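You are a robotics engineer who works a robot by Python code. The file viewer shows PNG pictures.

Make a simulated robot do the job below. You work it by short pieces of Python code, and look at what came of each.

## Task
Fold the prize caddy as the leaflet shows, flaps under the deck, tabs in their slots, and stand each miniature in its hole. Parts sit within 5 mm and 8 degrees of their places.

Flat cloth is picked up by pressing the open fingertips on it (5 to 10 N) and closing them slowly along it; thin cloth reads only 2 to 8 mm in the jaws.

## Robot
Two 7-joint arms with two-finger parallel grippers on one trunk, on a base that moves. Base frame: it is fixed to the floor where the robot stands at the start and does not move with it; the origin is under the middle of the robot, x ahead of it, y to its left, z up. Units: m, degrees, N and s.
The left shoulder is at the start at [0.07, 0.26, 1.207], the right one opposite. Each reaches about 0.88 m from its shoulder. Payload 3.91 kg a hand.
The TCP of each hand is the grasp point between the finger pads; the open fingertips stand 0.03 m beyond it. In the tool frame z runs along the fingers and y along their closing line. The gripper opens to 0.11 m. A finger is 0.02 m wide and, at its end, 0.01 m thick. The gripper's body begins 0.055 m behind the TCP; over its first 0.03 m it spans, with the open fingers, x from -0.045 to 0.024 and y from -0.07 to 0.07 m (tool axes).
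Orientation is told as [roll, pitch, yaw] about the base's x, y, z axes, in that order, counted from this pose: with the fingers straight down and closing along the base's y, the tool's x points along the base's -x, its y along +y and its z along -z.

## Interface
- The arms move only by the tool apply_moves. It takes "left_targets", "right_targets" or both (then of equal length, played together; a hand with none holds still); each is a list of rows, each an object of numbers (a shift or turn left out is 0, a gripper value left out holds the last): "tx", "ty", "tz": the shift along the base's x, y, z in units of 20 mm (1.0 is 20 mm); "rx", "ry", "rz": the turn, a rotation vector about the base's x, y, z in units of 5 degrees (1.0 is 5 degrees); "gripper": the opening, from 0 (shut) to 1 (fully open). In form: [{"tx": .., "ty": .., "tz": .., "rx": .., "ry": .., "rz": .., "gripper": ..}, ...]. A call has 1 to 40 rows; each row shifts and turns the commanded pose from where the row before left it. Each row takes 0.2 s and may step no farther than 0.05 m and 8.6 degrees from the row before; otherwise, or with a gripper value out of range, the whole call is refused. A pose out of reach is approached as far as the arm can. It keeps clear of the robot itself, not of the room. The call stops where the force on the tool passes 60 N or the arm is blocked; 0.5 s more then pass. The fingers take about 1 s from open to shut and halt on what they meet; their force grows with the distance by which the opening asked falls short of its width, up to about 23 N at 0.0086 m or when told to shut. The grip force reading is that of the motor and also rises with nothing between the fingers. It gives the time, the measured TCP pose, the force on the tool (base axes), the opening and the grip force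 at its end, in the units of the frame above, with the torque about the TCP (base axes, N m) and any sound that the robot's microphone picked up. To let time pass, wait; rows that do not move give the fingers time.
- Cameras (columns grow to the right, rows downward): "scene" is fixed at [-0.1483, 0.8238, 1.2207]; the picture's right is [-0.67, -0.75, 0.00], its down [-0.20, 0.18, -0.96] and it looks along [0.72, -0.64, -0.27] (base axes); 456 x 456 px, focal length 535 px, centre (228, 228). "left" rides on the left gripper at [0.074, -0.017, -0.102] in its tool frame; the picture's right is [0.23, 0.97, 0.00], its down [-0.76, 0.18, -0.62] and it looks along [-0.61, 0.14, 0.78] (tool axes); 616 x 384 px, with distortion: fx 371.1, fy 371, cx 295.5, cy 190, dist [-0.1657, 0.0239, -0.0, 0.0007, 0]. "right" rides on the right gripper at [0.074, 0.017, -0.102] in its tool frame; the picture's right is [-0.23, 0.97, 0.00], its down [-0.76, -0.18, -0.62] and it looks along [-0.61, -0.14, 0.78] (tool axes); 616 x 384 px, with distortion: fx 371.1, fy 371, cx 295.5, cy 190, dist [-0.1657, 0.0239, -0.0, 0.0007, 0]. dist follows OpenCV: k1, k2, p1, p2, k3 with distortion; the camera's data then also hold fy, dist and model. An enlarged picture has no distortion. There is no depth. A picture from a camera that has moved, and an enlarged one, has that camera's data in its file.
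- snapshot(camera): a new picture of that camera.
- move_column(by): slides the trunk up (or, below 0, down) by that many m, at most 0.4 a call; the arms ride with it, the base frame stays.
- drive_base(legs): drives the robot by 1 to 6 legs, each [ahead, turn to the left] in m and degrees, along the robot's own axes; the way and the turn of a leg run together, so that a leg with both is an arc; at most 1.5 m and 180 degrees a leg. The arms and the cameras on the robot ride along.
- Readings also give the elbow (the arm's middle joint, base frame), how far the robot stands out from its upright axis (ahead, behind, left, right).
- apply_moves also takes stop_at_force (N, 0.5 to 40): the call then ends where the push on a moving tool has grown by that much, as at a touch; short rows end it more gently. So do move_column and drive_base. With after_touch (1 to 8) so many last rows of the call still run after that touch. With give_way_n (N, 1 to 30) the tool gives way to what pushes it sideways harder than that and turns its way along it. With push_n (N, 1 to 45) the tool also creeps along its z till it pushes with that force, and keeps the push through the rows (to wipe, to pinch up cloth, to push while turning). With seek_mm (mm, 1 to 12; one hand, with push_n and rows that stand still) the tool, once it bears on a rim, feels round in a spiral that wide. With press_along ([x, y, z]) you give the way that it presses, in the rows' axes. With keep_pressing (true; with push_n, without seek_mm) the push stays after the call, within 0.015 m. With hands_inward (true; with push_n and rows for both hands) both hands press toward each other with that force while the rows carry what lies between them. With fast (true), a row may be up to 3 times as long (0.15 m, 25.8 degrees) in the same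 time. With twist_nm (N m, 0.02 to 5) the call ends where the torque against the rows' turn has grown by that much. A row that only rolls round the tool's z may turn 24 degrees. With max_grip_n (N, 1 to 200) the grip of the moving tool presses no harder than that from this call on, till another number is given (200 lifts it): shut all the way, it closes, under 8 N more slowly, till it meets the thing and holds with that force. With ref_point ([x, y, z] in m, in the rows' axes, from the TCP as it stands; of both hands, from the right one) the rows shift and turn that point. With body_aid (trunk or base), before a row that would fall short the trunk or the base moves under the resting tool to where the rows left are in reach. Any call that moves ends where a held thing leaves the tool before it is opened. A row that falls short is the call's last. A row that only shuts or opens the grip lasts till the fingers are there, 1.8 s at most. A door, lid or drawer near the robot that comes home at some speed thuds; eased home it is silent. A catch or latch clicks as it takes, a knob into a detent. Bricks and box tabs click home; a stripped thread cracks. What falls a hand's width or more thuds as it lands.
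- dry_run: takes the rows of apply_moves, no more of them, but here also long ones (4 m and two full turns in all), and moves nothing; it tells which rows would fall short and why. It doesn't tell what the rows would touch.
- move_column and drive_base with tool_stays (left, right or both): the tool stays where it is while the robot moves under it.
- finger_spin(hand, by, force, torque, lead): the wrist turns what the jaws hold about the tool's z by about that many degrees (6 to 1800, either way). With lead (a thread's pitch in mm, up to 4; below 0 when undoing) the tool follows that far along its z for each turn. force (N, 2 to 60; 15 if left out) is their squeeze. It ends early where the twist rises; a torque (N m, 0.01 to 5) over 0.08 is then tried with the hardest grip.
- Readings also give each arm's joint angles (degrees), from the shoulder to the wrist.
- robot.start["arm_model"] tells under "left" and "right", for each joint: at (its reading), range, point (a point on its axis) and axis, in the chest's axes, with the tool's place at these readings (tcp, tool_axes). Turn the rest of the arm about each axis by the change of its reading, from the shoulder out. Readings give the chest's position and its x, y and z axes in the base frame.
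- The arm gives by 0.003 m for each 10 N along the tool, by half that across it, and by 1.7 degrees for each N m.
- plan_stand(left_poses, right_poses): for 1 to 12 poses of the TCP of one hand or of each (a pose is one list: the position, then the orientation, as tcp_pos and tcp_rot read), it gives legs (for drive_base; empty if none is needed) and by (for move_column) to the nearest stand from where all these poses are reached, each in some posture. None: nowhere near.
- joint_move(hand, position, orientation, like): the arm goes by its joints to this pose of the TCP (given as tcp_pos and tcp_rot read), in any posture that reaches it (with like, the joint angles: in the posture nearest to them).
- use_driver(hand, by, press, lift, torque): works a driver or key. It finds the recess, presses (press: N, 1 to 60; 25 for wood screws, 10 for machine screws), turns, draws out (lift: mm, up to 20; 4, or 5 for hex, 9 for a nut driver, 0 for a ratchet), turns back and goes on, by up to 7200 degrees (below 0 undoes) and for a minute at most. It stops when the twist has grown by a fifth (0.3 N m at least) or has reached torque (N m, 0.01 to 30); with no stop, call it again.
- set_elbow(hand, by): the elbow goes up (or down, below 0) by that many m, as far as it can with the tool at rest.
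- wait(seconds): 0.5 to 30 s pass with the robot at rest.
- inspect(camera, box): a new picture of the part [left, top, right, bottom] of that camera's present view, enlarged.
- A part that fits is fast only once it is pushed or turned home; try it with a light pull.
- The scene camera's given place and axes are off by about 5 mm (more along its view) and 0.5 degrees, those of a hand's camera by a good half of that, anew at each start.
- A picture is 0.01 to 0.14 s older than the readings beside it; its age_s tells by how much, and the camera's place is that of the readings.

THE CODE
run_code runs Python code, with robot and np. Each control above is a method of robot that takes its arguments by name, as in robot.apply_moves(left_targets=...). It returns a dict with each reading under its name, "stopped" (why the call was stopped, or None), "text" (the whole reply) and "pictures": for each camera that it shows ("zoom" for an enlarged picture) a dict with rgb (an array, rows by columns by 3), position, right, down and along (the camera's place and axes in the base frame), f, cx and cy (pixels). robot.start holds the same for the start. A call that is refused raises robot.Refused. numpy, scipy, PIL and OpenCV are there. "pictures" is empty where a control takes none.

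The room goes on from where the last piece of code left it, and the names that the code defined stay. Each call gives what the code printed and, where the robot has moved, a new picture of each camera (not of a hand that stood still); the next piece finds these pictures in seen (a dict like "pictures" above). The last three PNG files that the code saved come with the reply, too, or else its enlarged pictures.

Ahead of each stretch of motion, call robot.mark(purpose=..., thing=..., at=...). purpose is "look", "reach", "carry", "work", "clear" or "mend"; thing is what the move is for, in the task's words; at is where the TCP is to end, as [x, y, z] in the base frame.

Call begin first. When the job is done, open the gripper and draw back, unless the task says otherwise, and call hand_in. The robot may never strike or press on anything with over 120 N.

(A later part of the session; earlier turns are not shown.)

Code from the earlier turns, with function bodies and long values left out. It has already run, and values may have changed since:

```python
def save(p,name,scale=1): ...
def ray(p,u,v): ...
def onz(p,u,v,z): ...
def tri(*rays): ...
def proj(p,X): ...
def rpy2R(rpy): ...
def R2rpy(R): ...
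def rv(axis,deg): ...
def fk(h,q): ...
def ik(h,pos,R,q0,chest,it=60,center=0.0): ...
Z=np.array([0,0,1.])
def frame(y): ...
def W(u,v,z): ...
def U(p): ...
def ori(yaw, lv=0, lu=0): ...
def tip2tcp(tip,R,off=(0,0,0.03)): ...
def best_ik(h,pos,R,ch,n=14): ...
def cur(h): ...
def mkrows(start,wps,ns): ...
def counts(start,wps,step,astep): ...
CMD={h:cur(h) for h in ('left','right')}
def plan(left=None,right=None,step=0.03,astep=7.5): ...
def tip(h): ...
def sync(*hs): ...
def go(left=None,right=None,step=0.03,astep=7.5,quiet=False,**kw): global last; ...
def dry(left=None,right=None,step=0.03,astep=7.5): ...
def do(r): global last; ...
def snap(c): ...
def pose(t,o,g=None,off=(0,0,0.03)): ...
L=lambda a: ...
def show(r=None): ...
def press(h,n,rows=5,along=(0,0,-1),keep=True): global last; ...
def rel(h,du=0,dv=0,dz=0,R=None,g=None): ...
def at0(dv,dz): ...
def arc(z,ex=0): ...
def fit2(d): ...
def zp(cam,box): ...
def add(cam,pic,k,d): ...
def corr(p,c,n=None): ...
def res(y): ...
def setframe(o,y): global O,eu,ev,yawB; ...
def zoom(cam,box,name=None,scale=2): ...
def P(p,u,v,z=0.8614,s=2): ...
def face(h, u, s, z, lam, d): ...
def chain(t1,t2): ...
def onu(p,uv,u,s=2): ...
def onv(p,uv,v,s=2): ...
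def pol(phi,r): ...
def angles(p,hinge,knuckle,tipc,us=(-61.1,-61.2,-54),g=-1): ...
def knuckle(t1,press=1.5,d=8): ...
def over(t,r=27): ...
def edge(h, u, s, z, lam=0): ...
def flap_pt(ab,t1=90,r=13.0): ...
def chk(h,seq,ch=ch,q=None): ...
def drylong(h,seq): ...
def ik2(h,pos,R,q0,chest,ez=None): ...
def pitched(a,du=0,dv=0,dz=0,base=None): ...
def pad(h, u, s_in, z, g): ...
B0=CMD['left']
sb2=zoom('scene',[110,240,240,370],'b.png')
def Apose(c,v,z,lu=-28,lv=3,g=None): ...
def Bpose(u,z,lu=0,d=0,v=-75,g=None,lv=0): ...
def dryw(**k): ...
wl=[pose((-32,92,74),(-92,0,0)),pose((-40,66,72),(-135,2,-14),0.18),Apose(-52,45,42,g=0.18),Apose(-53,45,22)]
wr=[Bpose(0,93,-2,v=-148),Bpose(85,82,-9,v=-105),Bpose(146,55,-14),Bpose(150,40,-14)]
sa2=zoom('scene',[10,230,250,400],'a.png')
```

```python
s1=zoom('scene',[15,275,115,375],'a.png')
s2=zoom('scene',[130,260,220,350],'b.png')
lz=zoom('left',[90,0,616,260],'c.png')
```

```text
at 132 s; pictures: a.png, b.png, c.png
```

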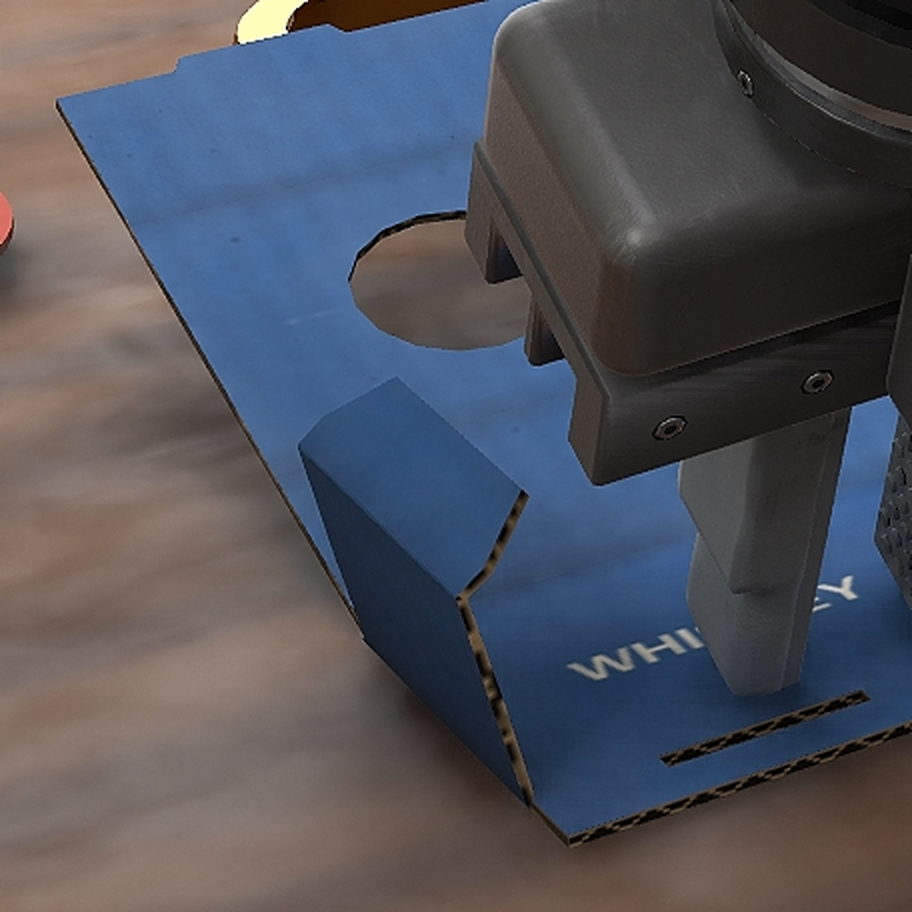

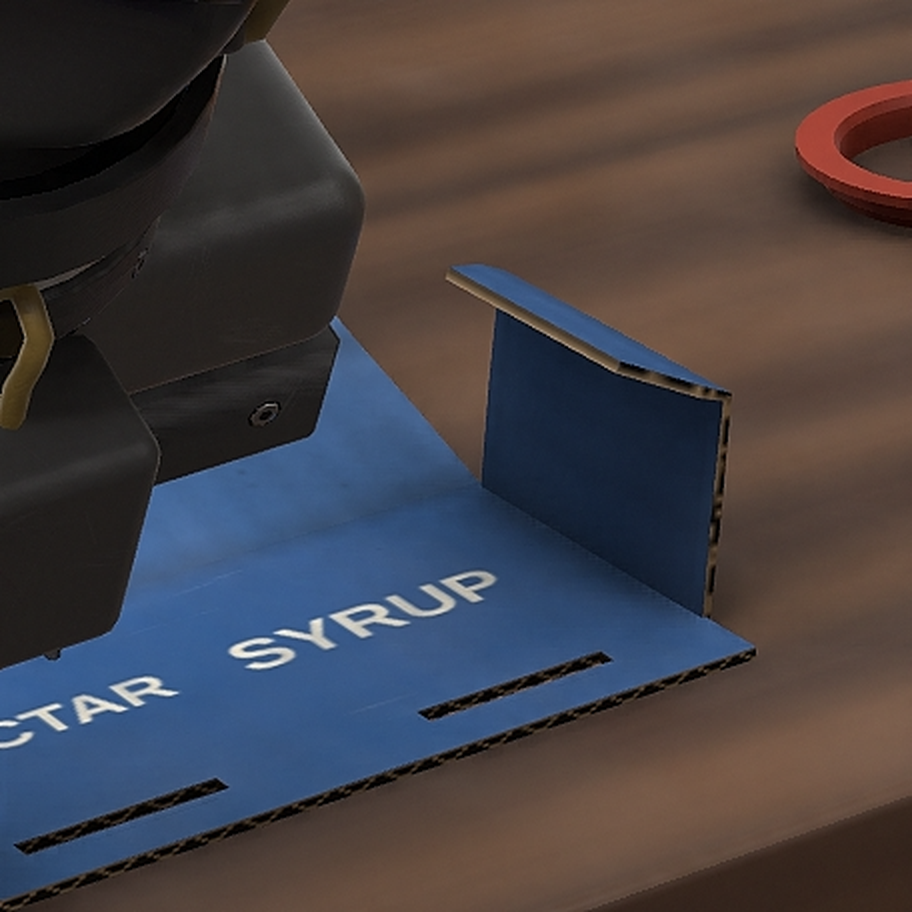

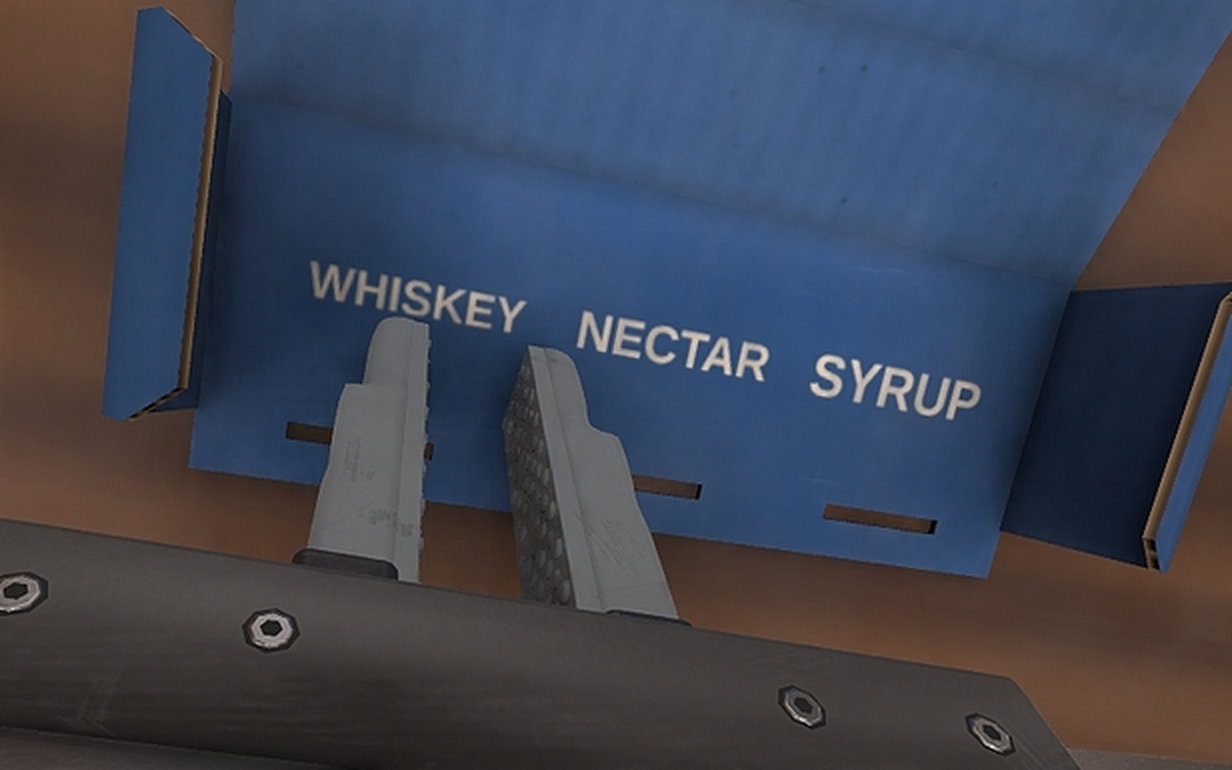

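```python
setframe(*fit2({'frontL':P(s1,568,837),'slotL_a':P(s1,659,758),'slotL_c':P(s1,872,699),'frontR':P(s2,756,649),'slotR_a':P(s2,417,712),'slotR_c':P(s2,614,660)}))
fit2({'frontL':P(lz,189,468),'frontR':P(lz,988,577),'c1L':P(lz,232,96),'c1R':P(lz,1071,291)})
angles(s1,(528,803),(462,599),(524,494),g=1);angles(s2,(707,617),(727,397),(618,368))
print('far',onv(s1,(56,101),100))
rz=zoom('right',[0,150,360,310],'a.png')
```

```text
fit [0.5045 0.4561] -3.385147273873484 res [0.  0.2 0.1 0.5 0.2 0.4]
fit [0.5018 0.4547] -3.457324561334605 res [0.7 0.7 1.4 1.9]
[-61.1 100.5   1.6] [-61.2 107.4  35.8] [-54.   94.7  45. ] l 34.9 15.7 wall 78.6 flap abs 144.1 rel 65.5
[ -61.1 -100.     2. ] [ -61.2 -104.    36.5] [-54.  -89.6  42.4] l 34.7 15.6 wall 83.4 flap abs 157.7 rel 74.3
far [131.2 100.   46.7]
at 132 s; pictures: a.png
```

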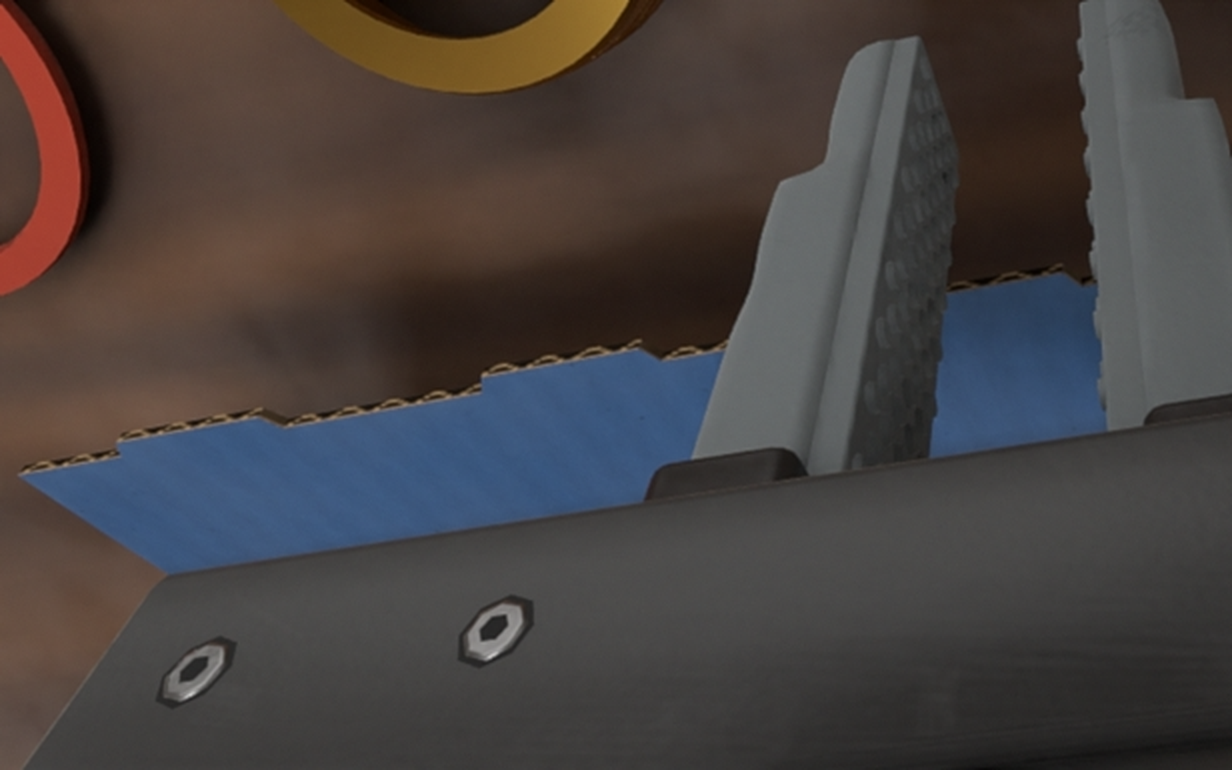

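```python
print(U(P(rz,20,475,z=0.8595+0.0467)),U(P(rz,1056,273,z=0.8595+0.0477)))
sync('right')
def far(t,r=141.3): a=np.radians(t); return r*np.cos(a),1+r*np.sin(a)
robot.mark(purpose='work',thing='back wall of the caddy (fold it up)',at=L(Bpose(1,91,-3)[0]))
ws=[Bpose(141,47,-7,30),Bpose(*far(19,141.8),-6,30)]+[Bpose(*far(t),-6,30) for t in (24,30,37,45,53,60)]
dryw(right=ws)
go(right=ws,step=0.008)
sa2=zoom('scene',[10,200,230,400],'a.png')
```

```text
[128.  100.4  46.7] [131.5 -76.7  47.7]
every row is in reach
t 136.0 ['left_still pressing with: 22']
  left tip [-45.2  44.2   7. ] rot [2.5, 28.7, 176.1] Fuvz [-2.2 -0.2 21.1] T [0.26, -0.03, -0.01] open 0.0195 0.1 cmd-meas [-0.   0.1 -0. ] q [  82   -1 -134  119  -68  -54   32]
  right tip [ 84.5 -76.3  96.2] rot [0.0, 6.3, 176.5] Fuvz [ 3.5 -0.3  4.8] T [0.08, 0.05, -0.06] open 0.0198 0.1 cmd-meas [-0.6  1.3 -1.6] q [  93    0 -115   84  -65   -1   -4]
at 136 s; pictures: scene, right, a.png
```

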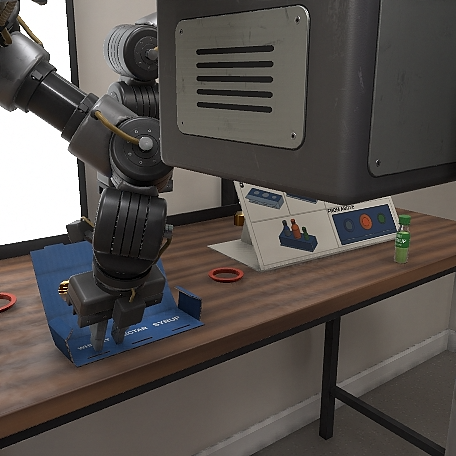

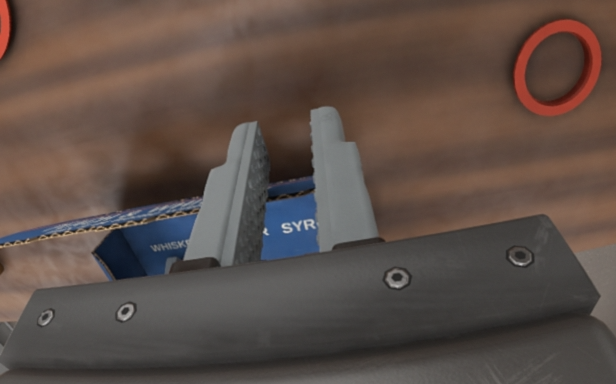

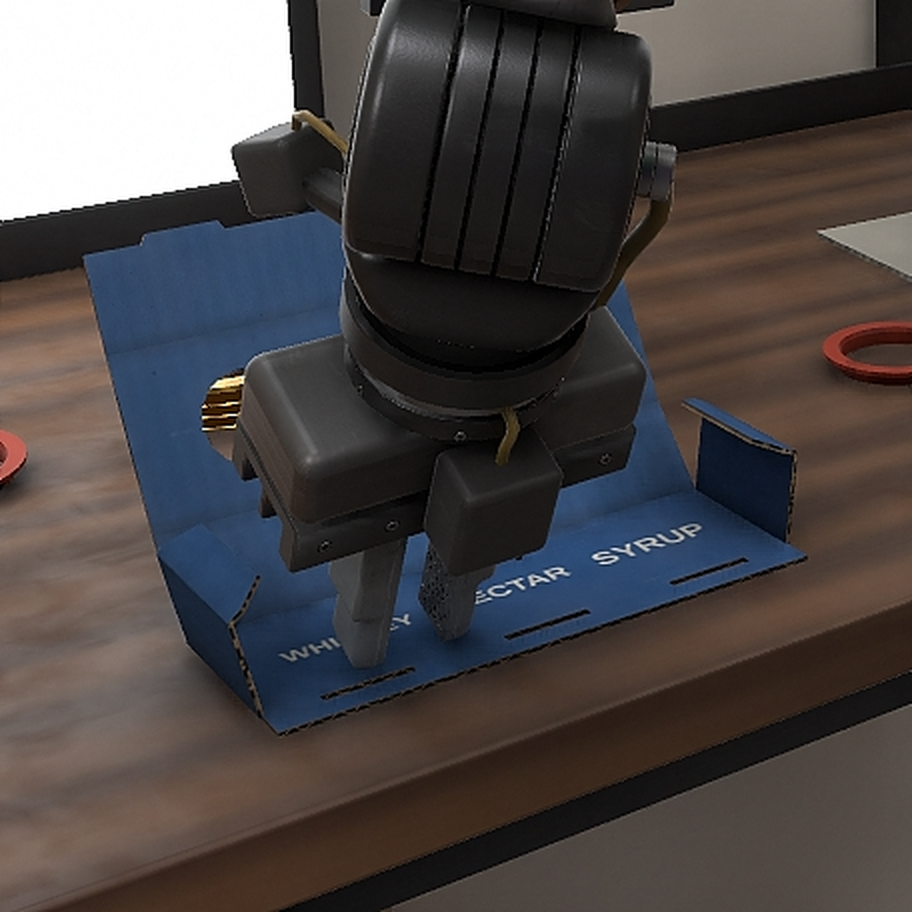

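```python
H2=np.array([0.,39.3])
def deck(phi,r=52): a=np.radians(phi); return H2[0]-r*np.cos(a)+np.sin(a),H2[1]+r*np.sin(a)+np.cos(a)
ws=[Bpose(*far(66,142.5),-3,31),Bpose(*far(74,142),-1,38),Bpose(*far(82,142),0,46),Bpose(*deck(90),0)]
go(right=ws,step=0.009)
s1=zoom('scene',[10,220,160,370],'a.png')
robot.mark(purpose='work',thing='deck of the caddy (fold it over)',at=L(Bpose(*deck(0),0)[0]))
go(right=[Bpose(*deck(p),0) for p in (80,70)],step=0.005)
s2=zoom('scene',[10,220,160,370],'b.png')
```

```text
t 138.6 ['left_still pressing with: 22']
  left tip [-45.2  44.2   7. ] rot [2.5, 28.7, 176.1] Fuvz [-1.9 -0.6 21.4] T [0.23, -0.12, -0.03] open 0.0195 0.1 cmd-meas [-0.   0.1 -0. ] q [  82   -1 -134  119  -68  -54   32]
  right tip [ 12.6 -75.2  94.2] rot [-0.2, 0.4, 176.4] Fuvz [ 1.2 -0.4  0.7] T [0.0, -0.06, -0.01] open 0.0198 0.1 cmd-meas [-1.3  0.3 -2.9] q [  92    2 -113   96  -67    0    5]
t 139.9 ['left_still pressing with: 22']
  left tip [-45.2  44.2   7. ] rot [2.5, 28.7, 176.1] Fuvz [-1.  -0.8 20.4] T [0.23, -0.1, 0.06] open 0.0195 0.1 cmd-meas [-0.   0.1 -0. ] q [  82   -1 -134  119  -68  -54   32]
  right tip [ -5.1 -75.2  91.1] rot [-0.2, 0.3, 176.4] Fuvz [ 0.3 -0.1  1.9] T [-0.02, -0.01, -0.03] open 0.0198 0.1 cmd-meas [-1.6  0.3 -2.6] q [  92    2 -112   99  -67   -2    8]
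at 140 s; pictures: scene, right, a.png, b.png
```

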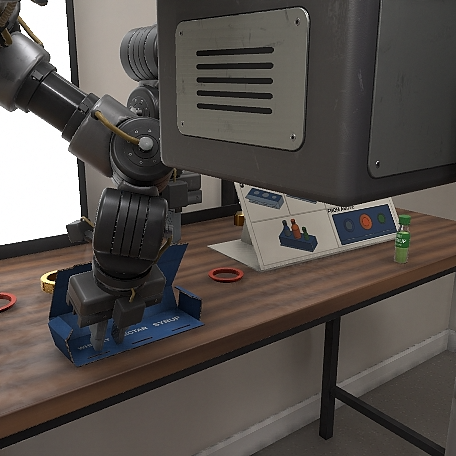

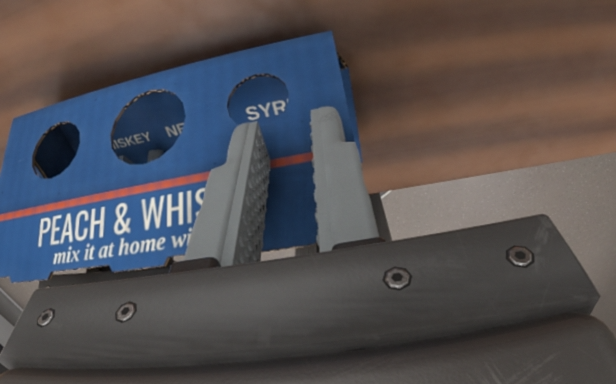

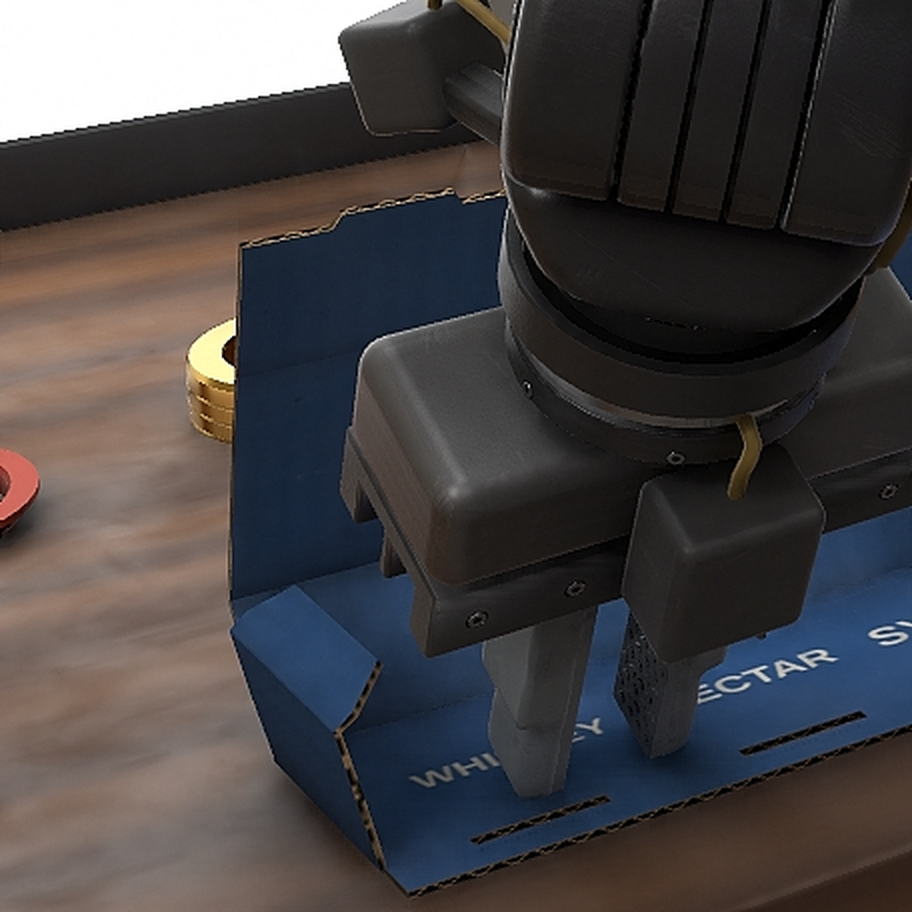

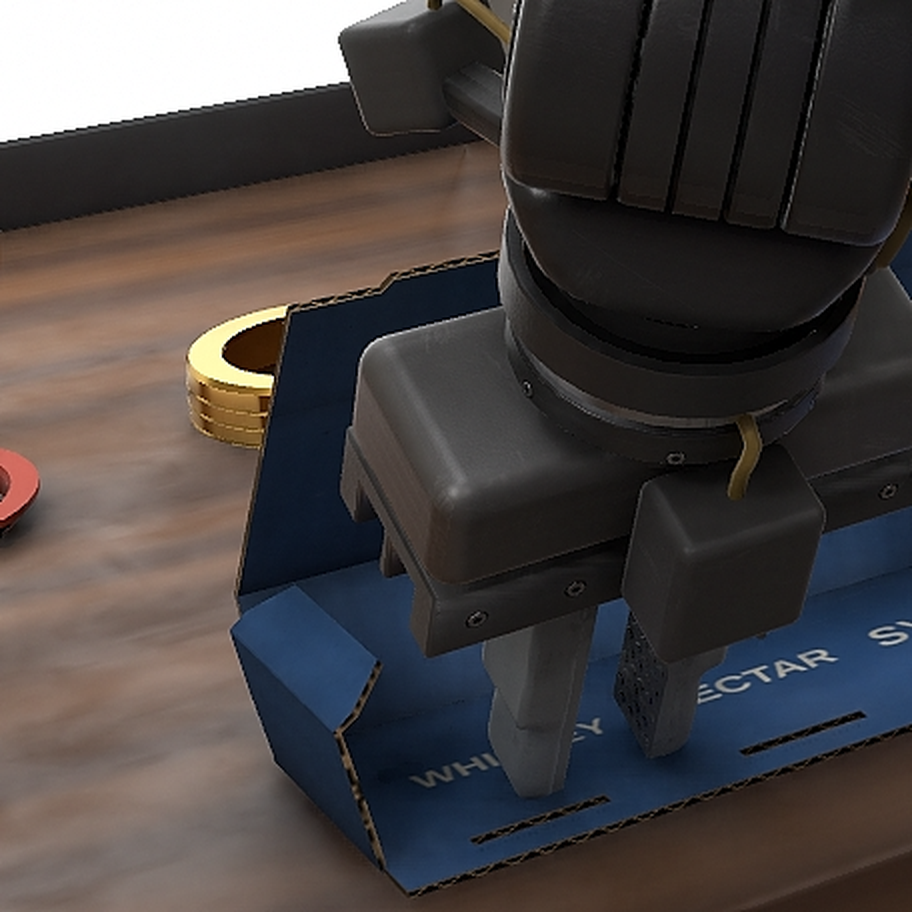

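```python
def prof(p,uvs,v=100):
    q=[np.array([0,v,1.])]+[onv(p,uv,v) for uv in uvs]
    for a,b in zip(q,q[1:]): print('  ',b,'len %.1f ang %.1f'%(np.hypot(b[0]-a[0],b[2]-a[2]),np.degrees(np.arctan2(b[2]-a[2],b[0]-a[0]))%360))
prof(s1,[(231,600),(242,245)]);prof(s2,[(238,606),(288,308)])
s3=zoom('scene',[35,255,135,355],'a.png')
```

```text
[ 20.8 100.   33.2] len 38.3 ang 57.1
   [ -8.6 100.  127.2] len 98.5 ang 107.4
   [ 16.4 100.   33.4] len 36.3 ang 63.2
   [-33.1 100.  120.1] len 99.8 ang 119.7
at 140 s; pictures: a.png
```

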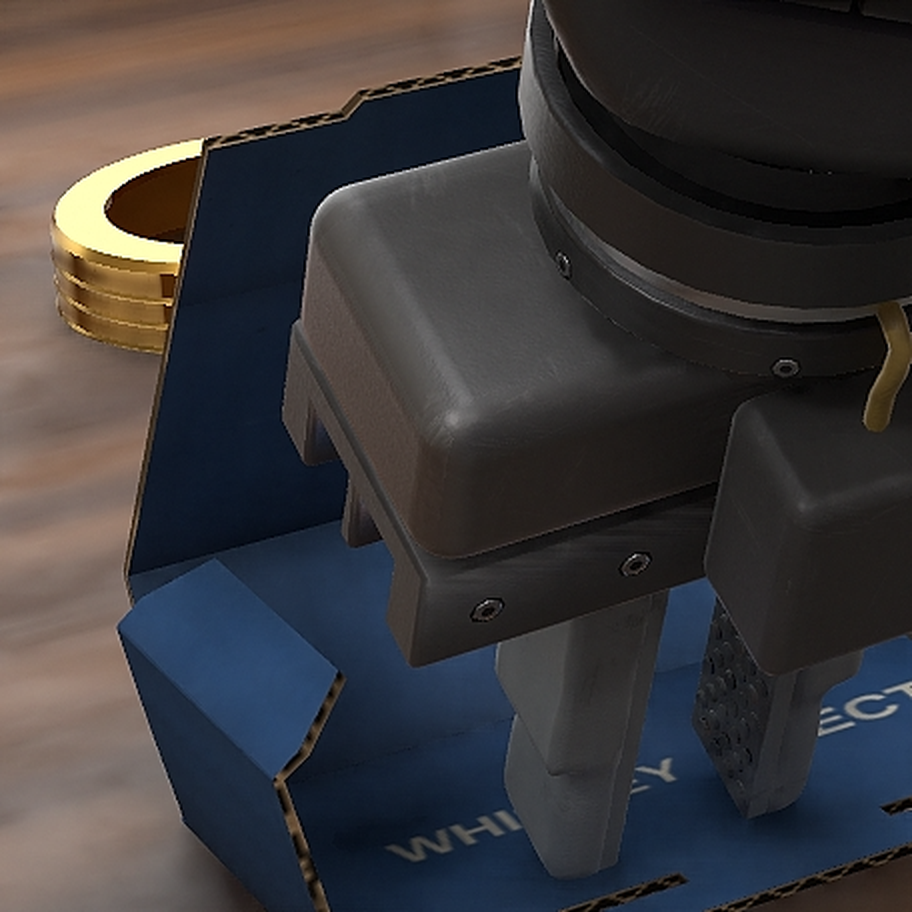

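```python
sync('right')
def ch2(a,b,r=65): 
    a,c=np.radians(a),np.radians(a+b); return 38.3*np.cos(a)+r*np.cos(c)+np.sin(c),1+38.3*np.sin(a)+r*np.sin(c)-np.cos(c)
prof(s3,[(130,576),(205,150)]);print(ch2(63,57),ch2(74,63))
go(right=[Bpose(*ch2(69,60),0),Bpose(*ch2(74,63),0)],step=0.005)
s3=zoom('scene',[35,255,135,355],'a.png')
```

```text
[ 15.4 100.   36.1] len 38.3 ang 66.3
   [-33.2 100.  119.1] len 96.2 ang 120.4
(np.float64(-14.246138456190904), np.float64(91.917201122403)) (np.float64(-36.299081517392516), np.float64(82.8775700601192))
t 141.4 ['left_still pressing with: 22']
  left tip [-45.2  44.2   7. ] rot [2.5, 28.7, 176.1] Fuvz [-2.1 -0.  19.9] T [0.22, -0.05, -0.06] open 0.0195 0.1 cmd-meas [-0.   0.1 -0. ] q [  82   -1 -134  119  -68  -54   32]
  right tip [-26.6 -74.8  83.6] rot [0.1, 0.0, 176.9] Fuvz [ 0.1 -0.2  1.8] T [-0.03, 0.01, -0.01] open 0.0205 0.3 cmd-meas [ 0.3 -0.2 -0.7] q [  91    1 -113  102  -68   -4   11]
at 141 s; pictures: scene, right, a.png
```

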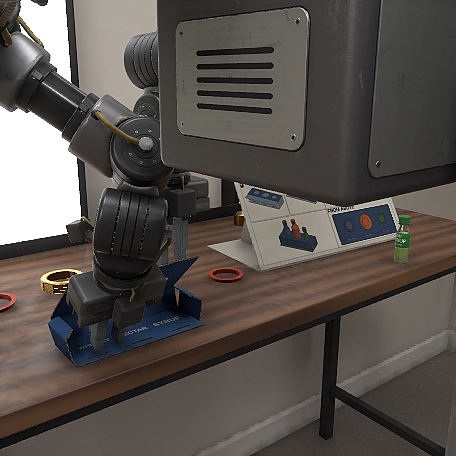

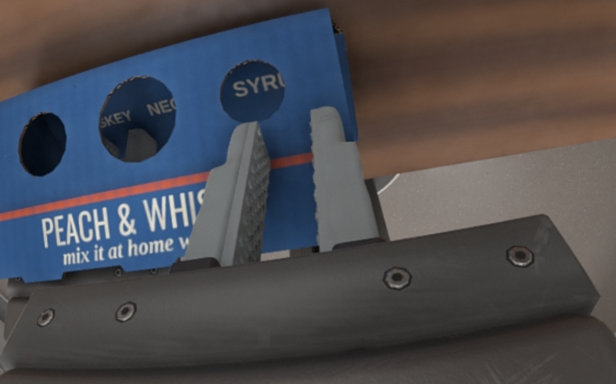

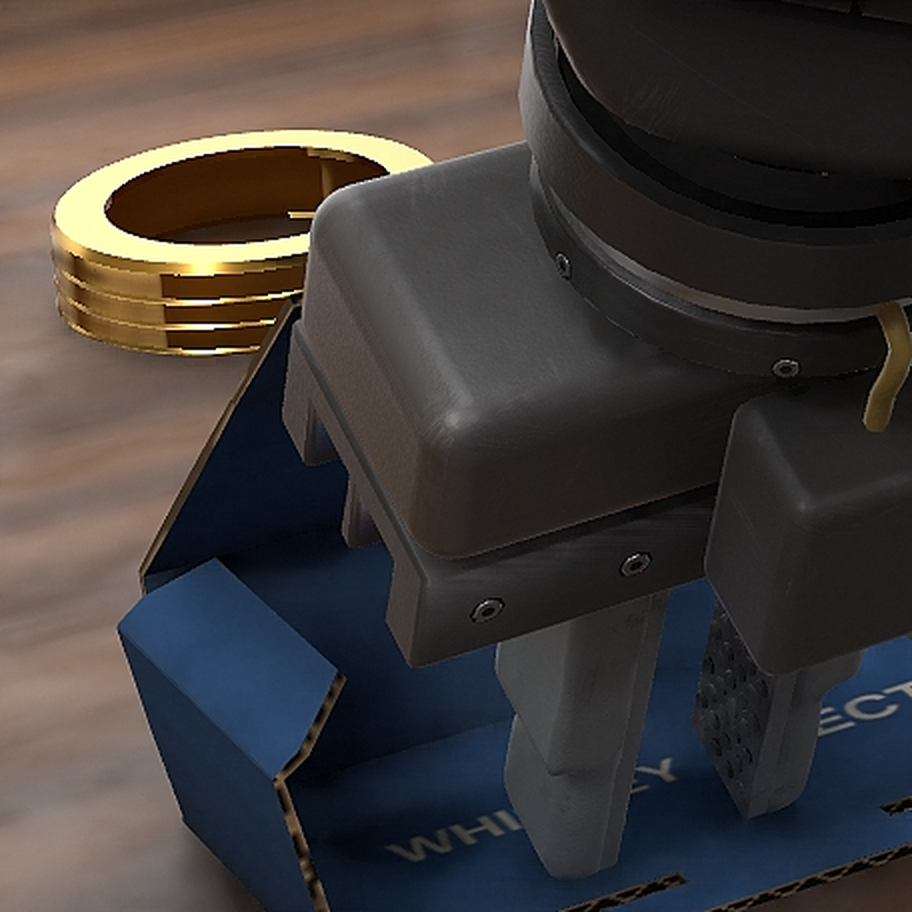

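```python
prof(s3,[(142,584),(290,300)])
sync('left'); CMD['left']=(CMD['left'][0]-Z*0.005,CMD['left'][1])
robot.mark(purpose='clear',thing='prize caddy floor',at=L(Apose(-112,55,95)[0]))
go(left=[Apose(-54.5,44.5,5),Apose(-112,55,95)],step=[0.003,0.02])
s3=zoom('scene',[40,220,220,400],'a.png')
```

```text
[ 10.3 100.   36.7] len 37.2 ang 73.9
   [-60.8 100.  105.5] len 98.9 ang 135.9
t 143.7 []
  left tip [-104.8   54.9   98.9] rot [3.3, 27.6, 177.1] Fuvz [ 0.4 -1.   0.8] T [-0.01, -0.01, 0.02] open 0.0194 0.2 cmd-meas [1.4 0.1 0.7] q [  98  -23 -141  143  -78  -48   78]
  right tip [-26.1 -75.1  81.7] rot [0.1, -0.1, 176.9] Fuvz [ 0.5 -0.9  2.8] T [-0.06, 0.04, -0.01] open 0.0205 0.8 cmd-meas [-0.3  0.   1.2] q [  91    1 -112  103  -68   -4   11]
at 144 s; pictures: scene, left, a.png
```

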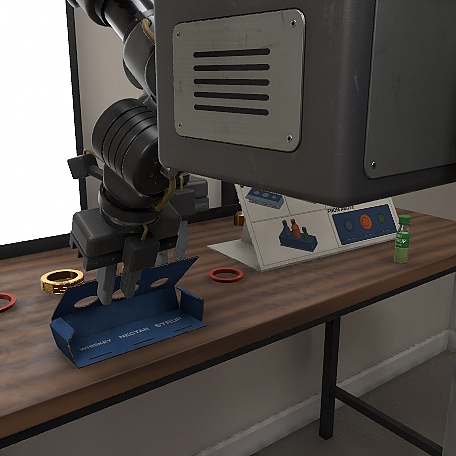

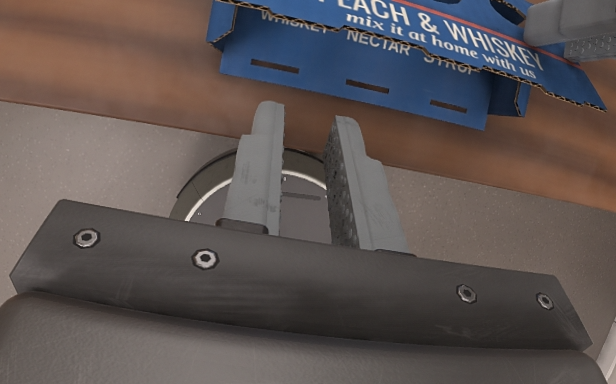

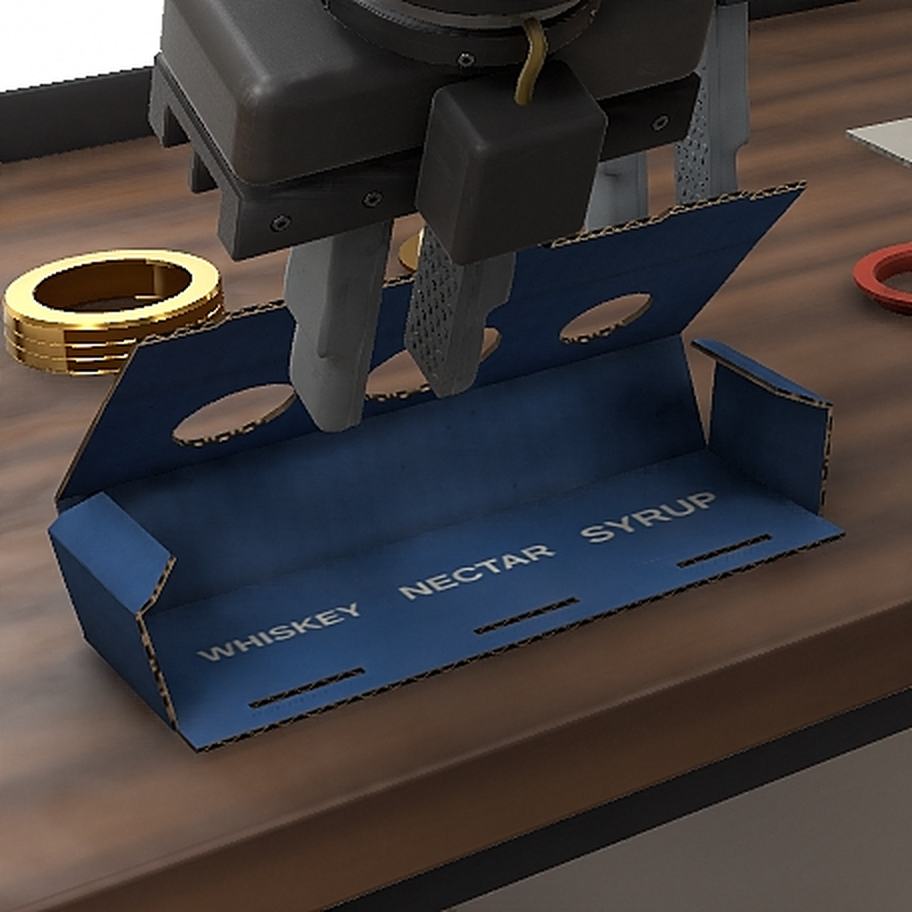

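```python
sync('left')
def near(u,z,g,v=58): return pose((u+g/2,v,z),(-90,0,0),g/110)
robot.mark(purpose='work',thing='deck of the caddy (fold it over the flaps)',at=L(Bpose(*ch2(90,90),0)[0]))
wr=[Bpose(*ch2(*a),0) for a in ((79,70),(84,77),(88,83))]
wl=[pose((-102,64,108),(-160,3,-18),0.3),pose((-80,66,108),(-128,1,-9),0.6),near(-90,88,98)]
dryw(left=wl,right=wr)
go(left=wl,right=wr,step=0.012,astep=7.5)
s3=zoom('scene',[40,230,220,410],'a.png')
s1=zoom('scene',[40,290,120,370],'b.png')
```

```text
every row is in reach
t 147.1 []
  left tip [-41.1  59.3  85.7] rot [0.2, -0.1, -93.6] Fuvz [0.3 0.2 0.6] T [0.03, -0.02, -0.01] open 0.0984 0.1 cmd-meas [ 0.2 -1.4  2.3] q [  98   10 -125  116  -56   -6  100]
  right tip [-52.  -75.8  49.2] rot [0.2, -0.2, 176.8] Fuvz [ 0.4 -1.7  0.6] T [-0.03, 0.02, -0.02] open 0.0199 0.1 cmd-meas [-0.9  0.7  1.2] q [  86    0 -114  104  -67   -9   14]
at 147 s; pictures: scene, right, left, a.png, b.png
```

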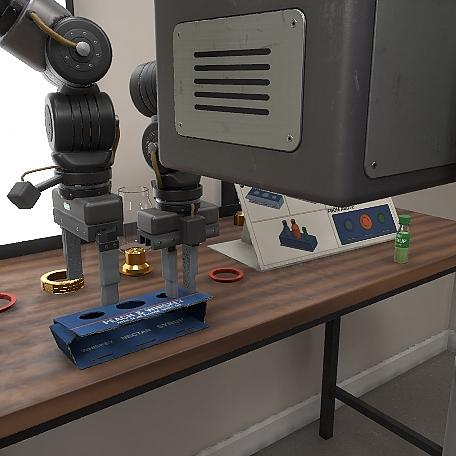

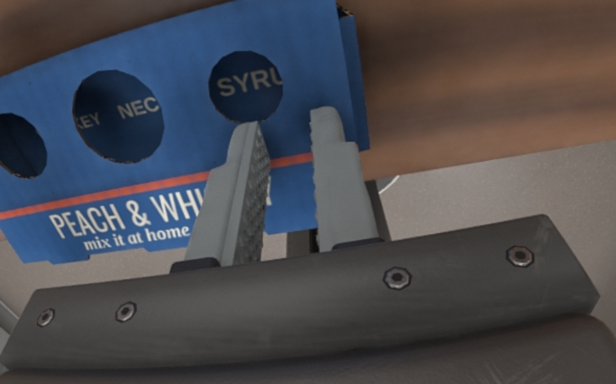

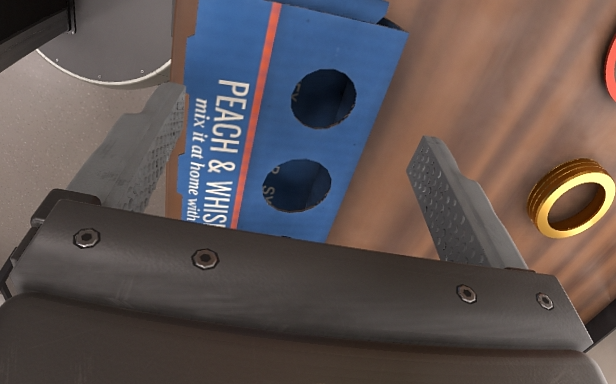

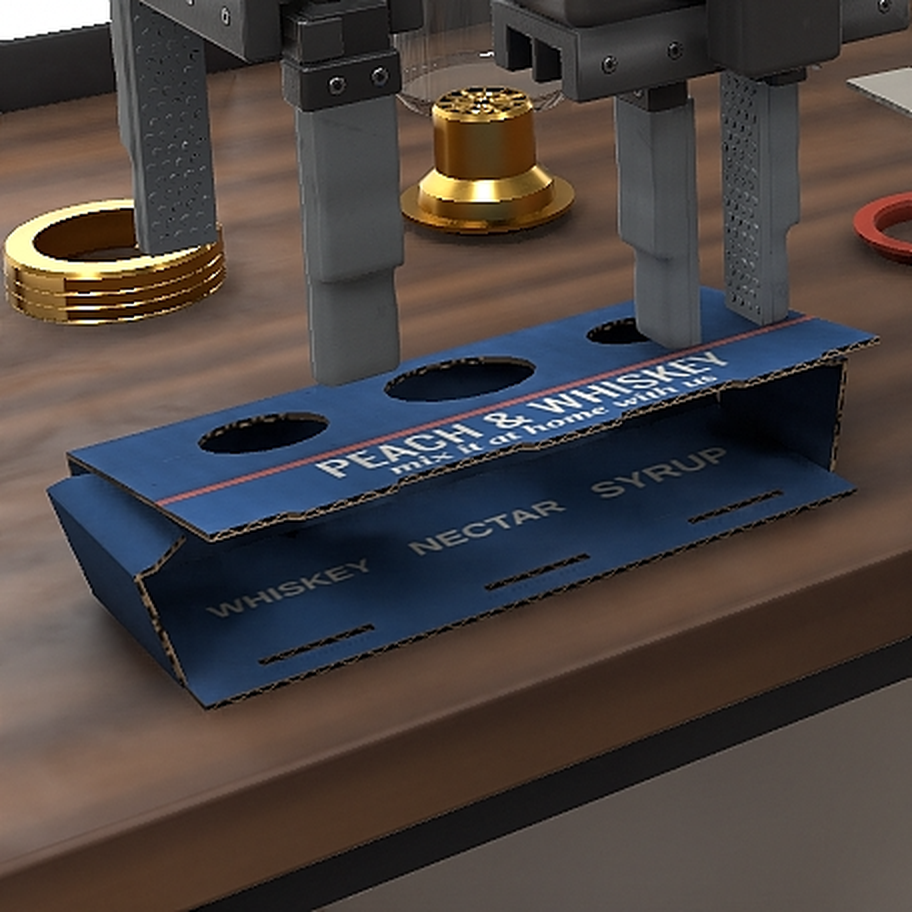

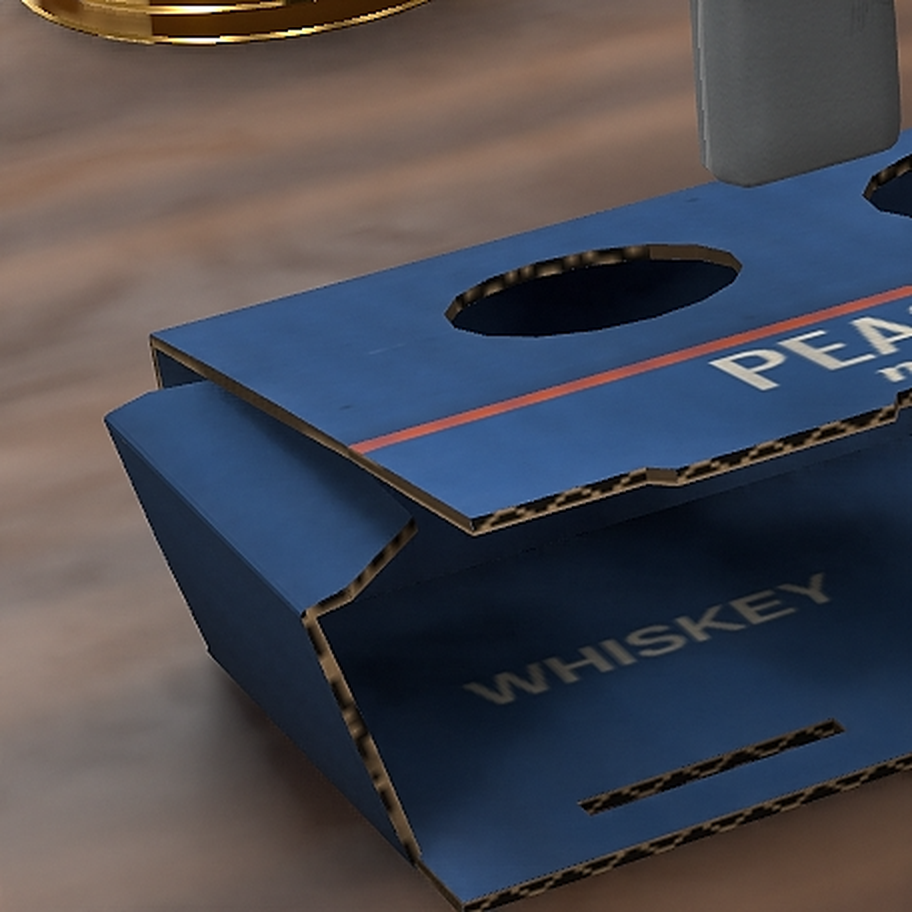

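```python
go(right=[rel('right',du=-1,dz=-14)],step=0.003,stop_at_force=4)
press('right',10,rows=4)
s1=zoom('scene',[42,290,126,374],'a.png')
s2=zoom('scene',[140,265,224,349],'b.png')
lz=zoom('left',[150,0,450,260],'c.png')
```

```text
t 148.8 ["stopped in row 5 (right hand): the force on the tool changed by as much as was asked; the commanded pose now lies on the row's line, as far along as the tool got"]
  left tip [-41.3  59.4  85.8] rot [0.3, -0.2, -93.7] Fuvz [ 0.3  0.2 -0.3] T [0.04, 0.03, -0.01] open 0.0984 0.1 cmd-meas [ 0.4 -1.5  2.2] q [  98   10 -125  116  -56   -6  100]
  right tip [-52.  -74.6  37.9] rot [0.1, -0.2, 176.8] Fuvz [-0.6  0.4  1.7] T [0.01, 0.01, 0.04] open 0.0199 0.0 cmd-meas [0. 0. 0.] q [  85    0 -115  103  -66  -10   13]
t 149.8 ['left_mean force: [0.07, 0.29, -0.4]', 'right_mean force: [-0.26, -0.78, 6.12]', 'right_still pressing with: 10']
  left tip [-41.6  59.4  85.9] rot [0.3, -0.2, -93.7] Fuvz [-0.3  0.3 -0.3] T [-0.03, -0.01, -0.01] open 0.0984 0.1 cmd-meas [ 0.7 -1.5  2.1] q [  98   10 -125  116  -56   -6  100]
  right tip [-53.2 -74.8  37. ] rot [0.0, -0.1, 176.9] Fuvz [-0.4 -1.7  7.3] T [0.03, -0.02, 0.0] open 0.0195 0.0 cmd-meas [0. 0. 0.] q [  85    0 -115  103  -66  -10   12]
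at 150 s; pictures: scene, right, a.png, b.png, c.png
```

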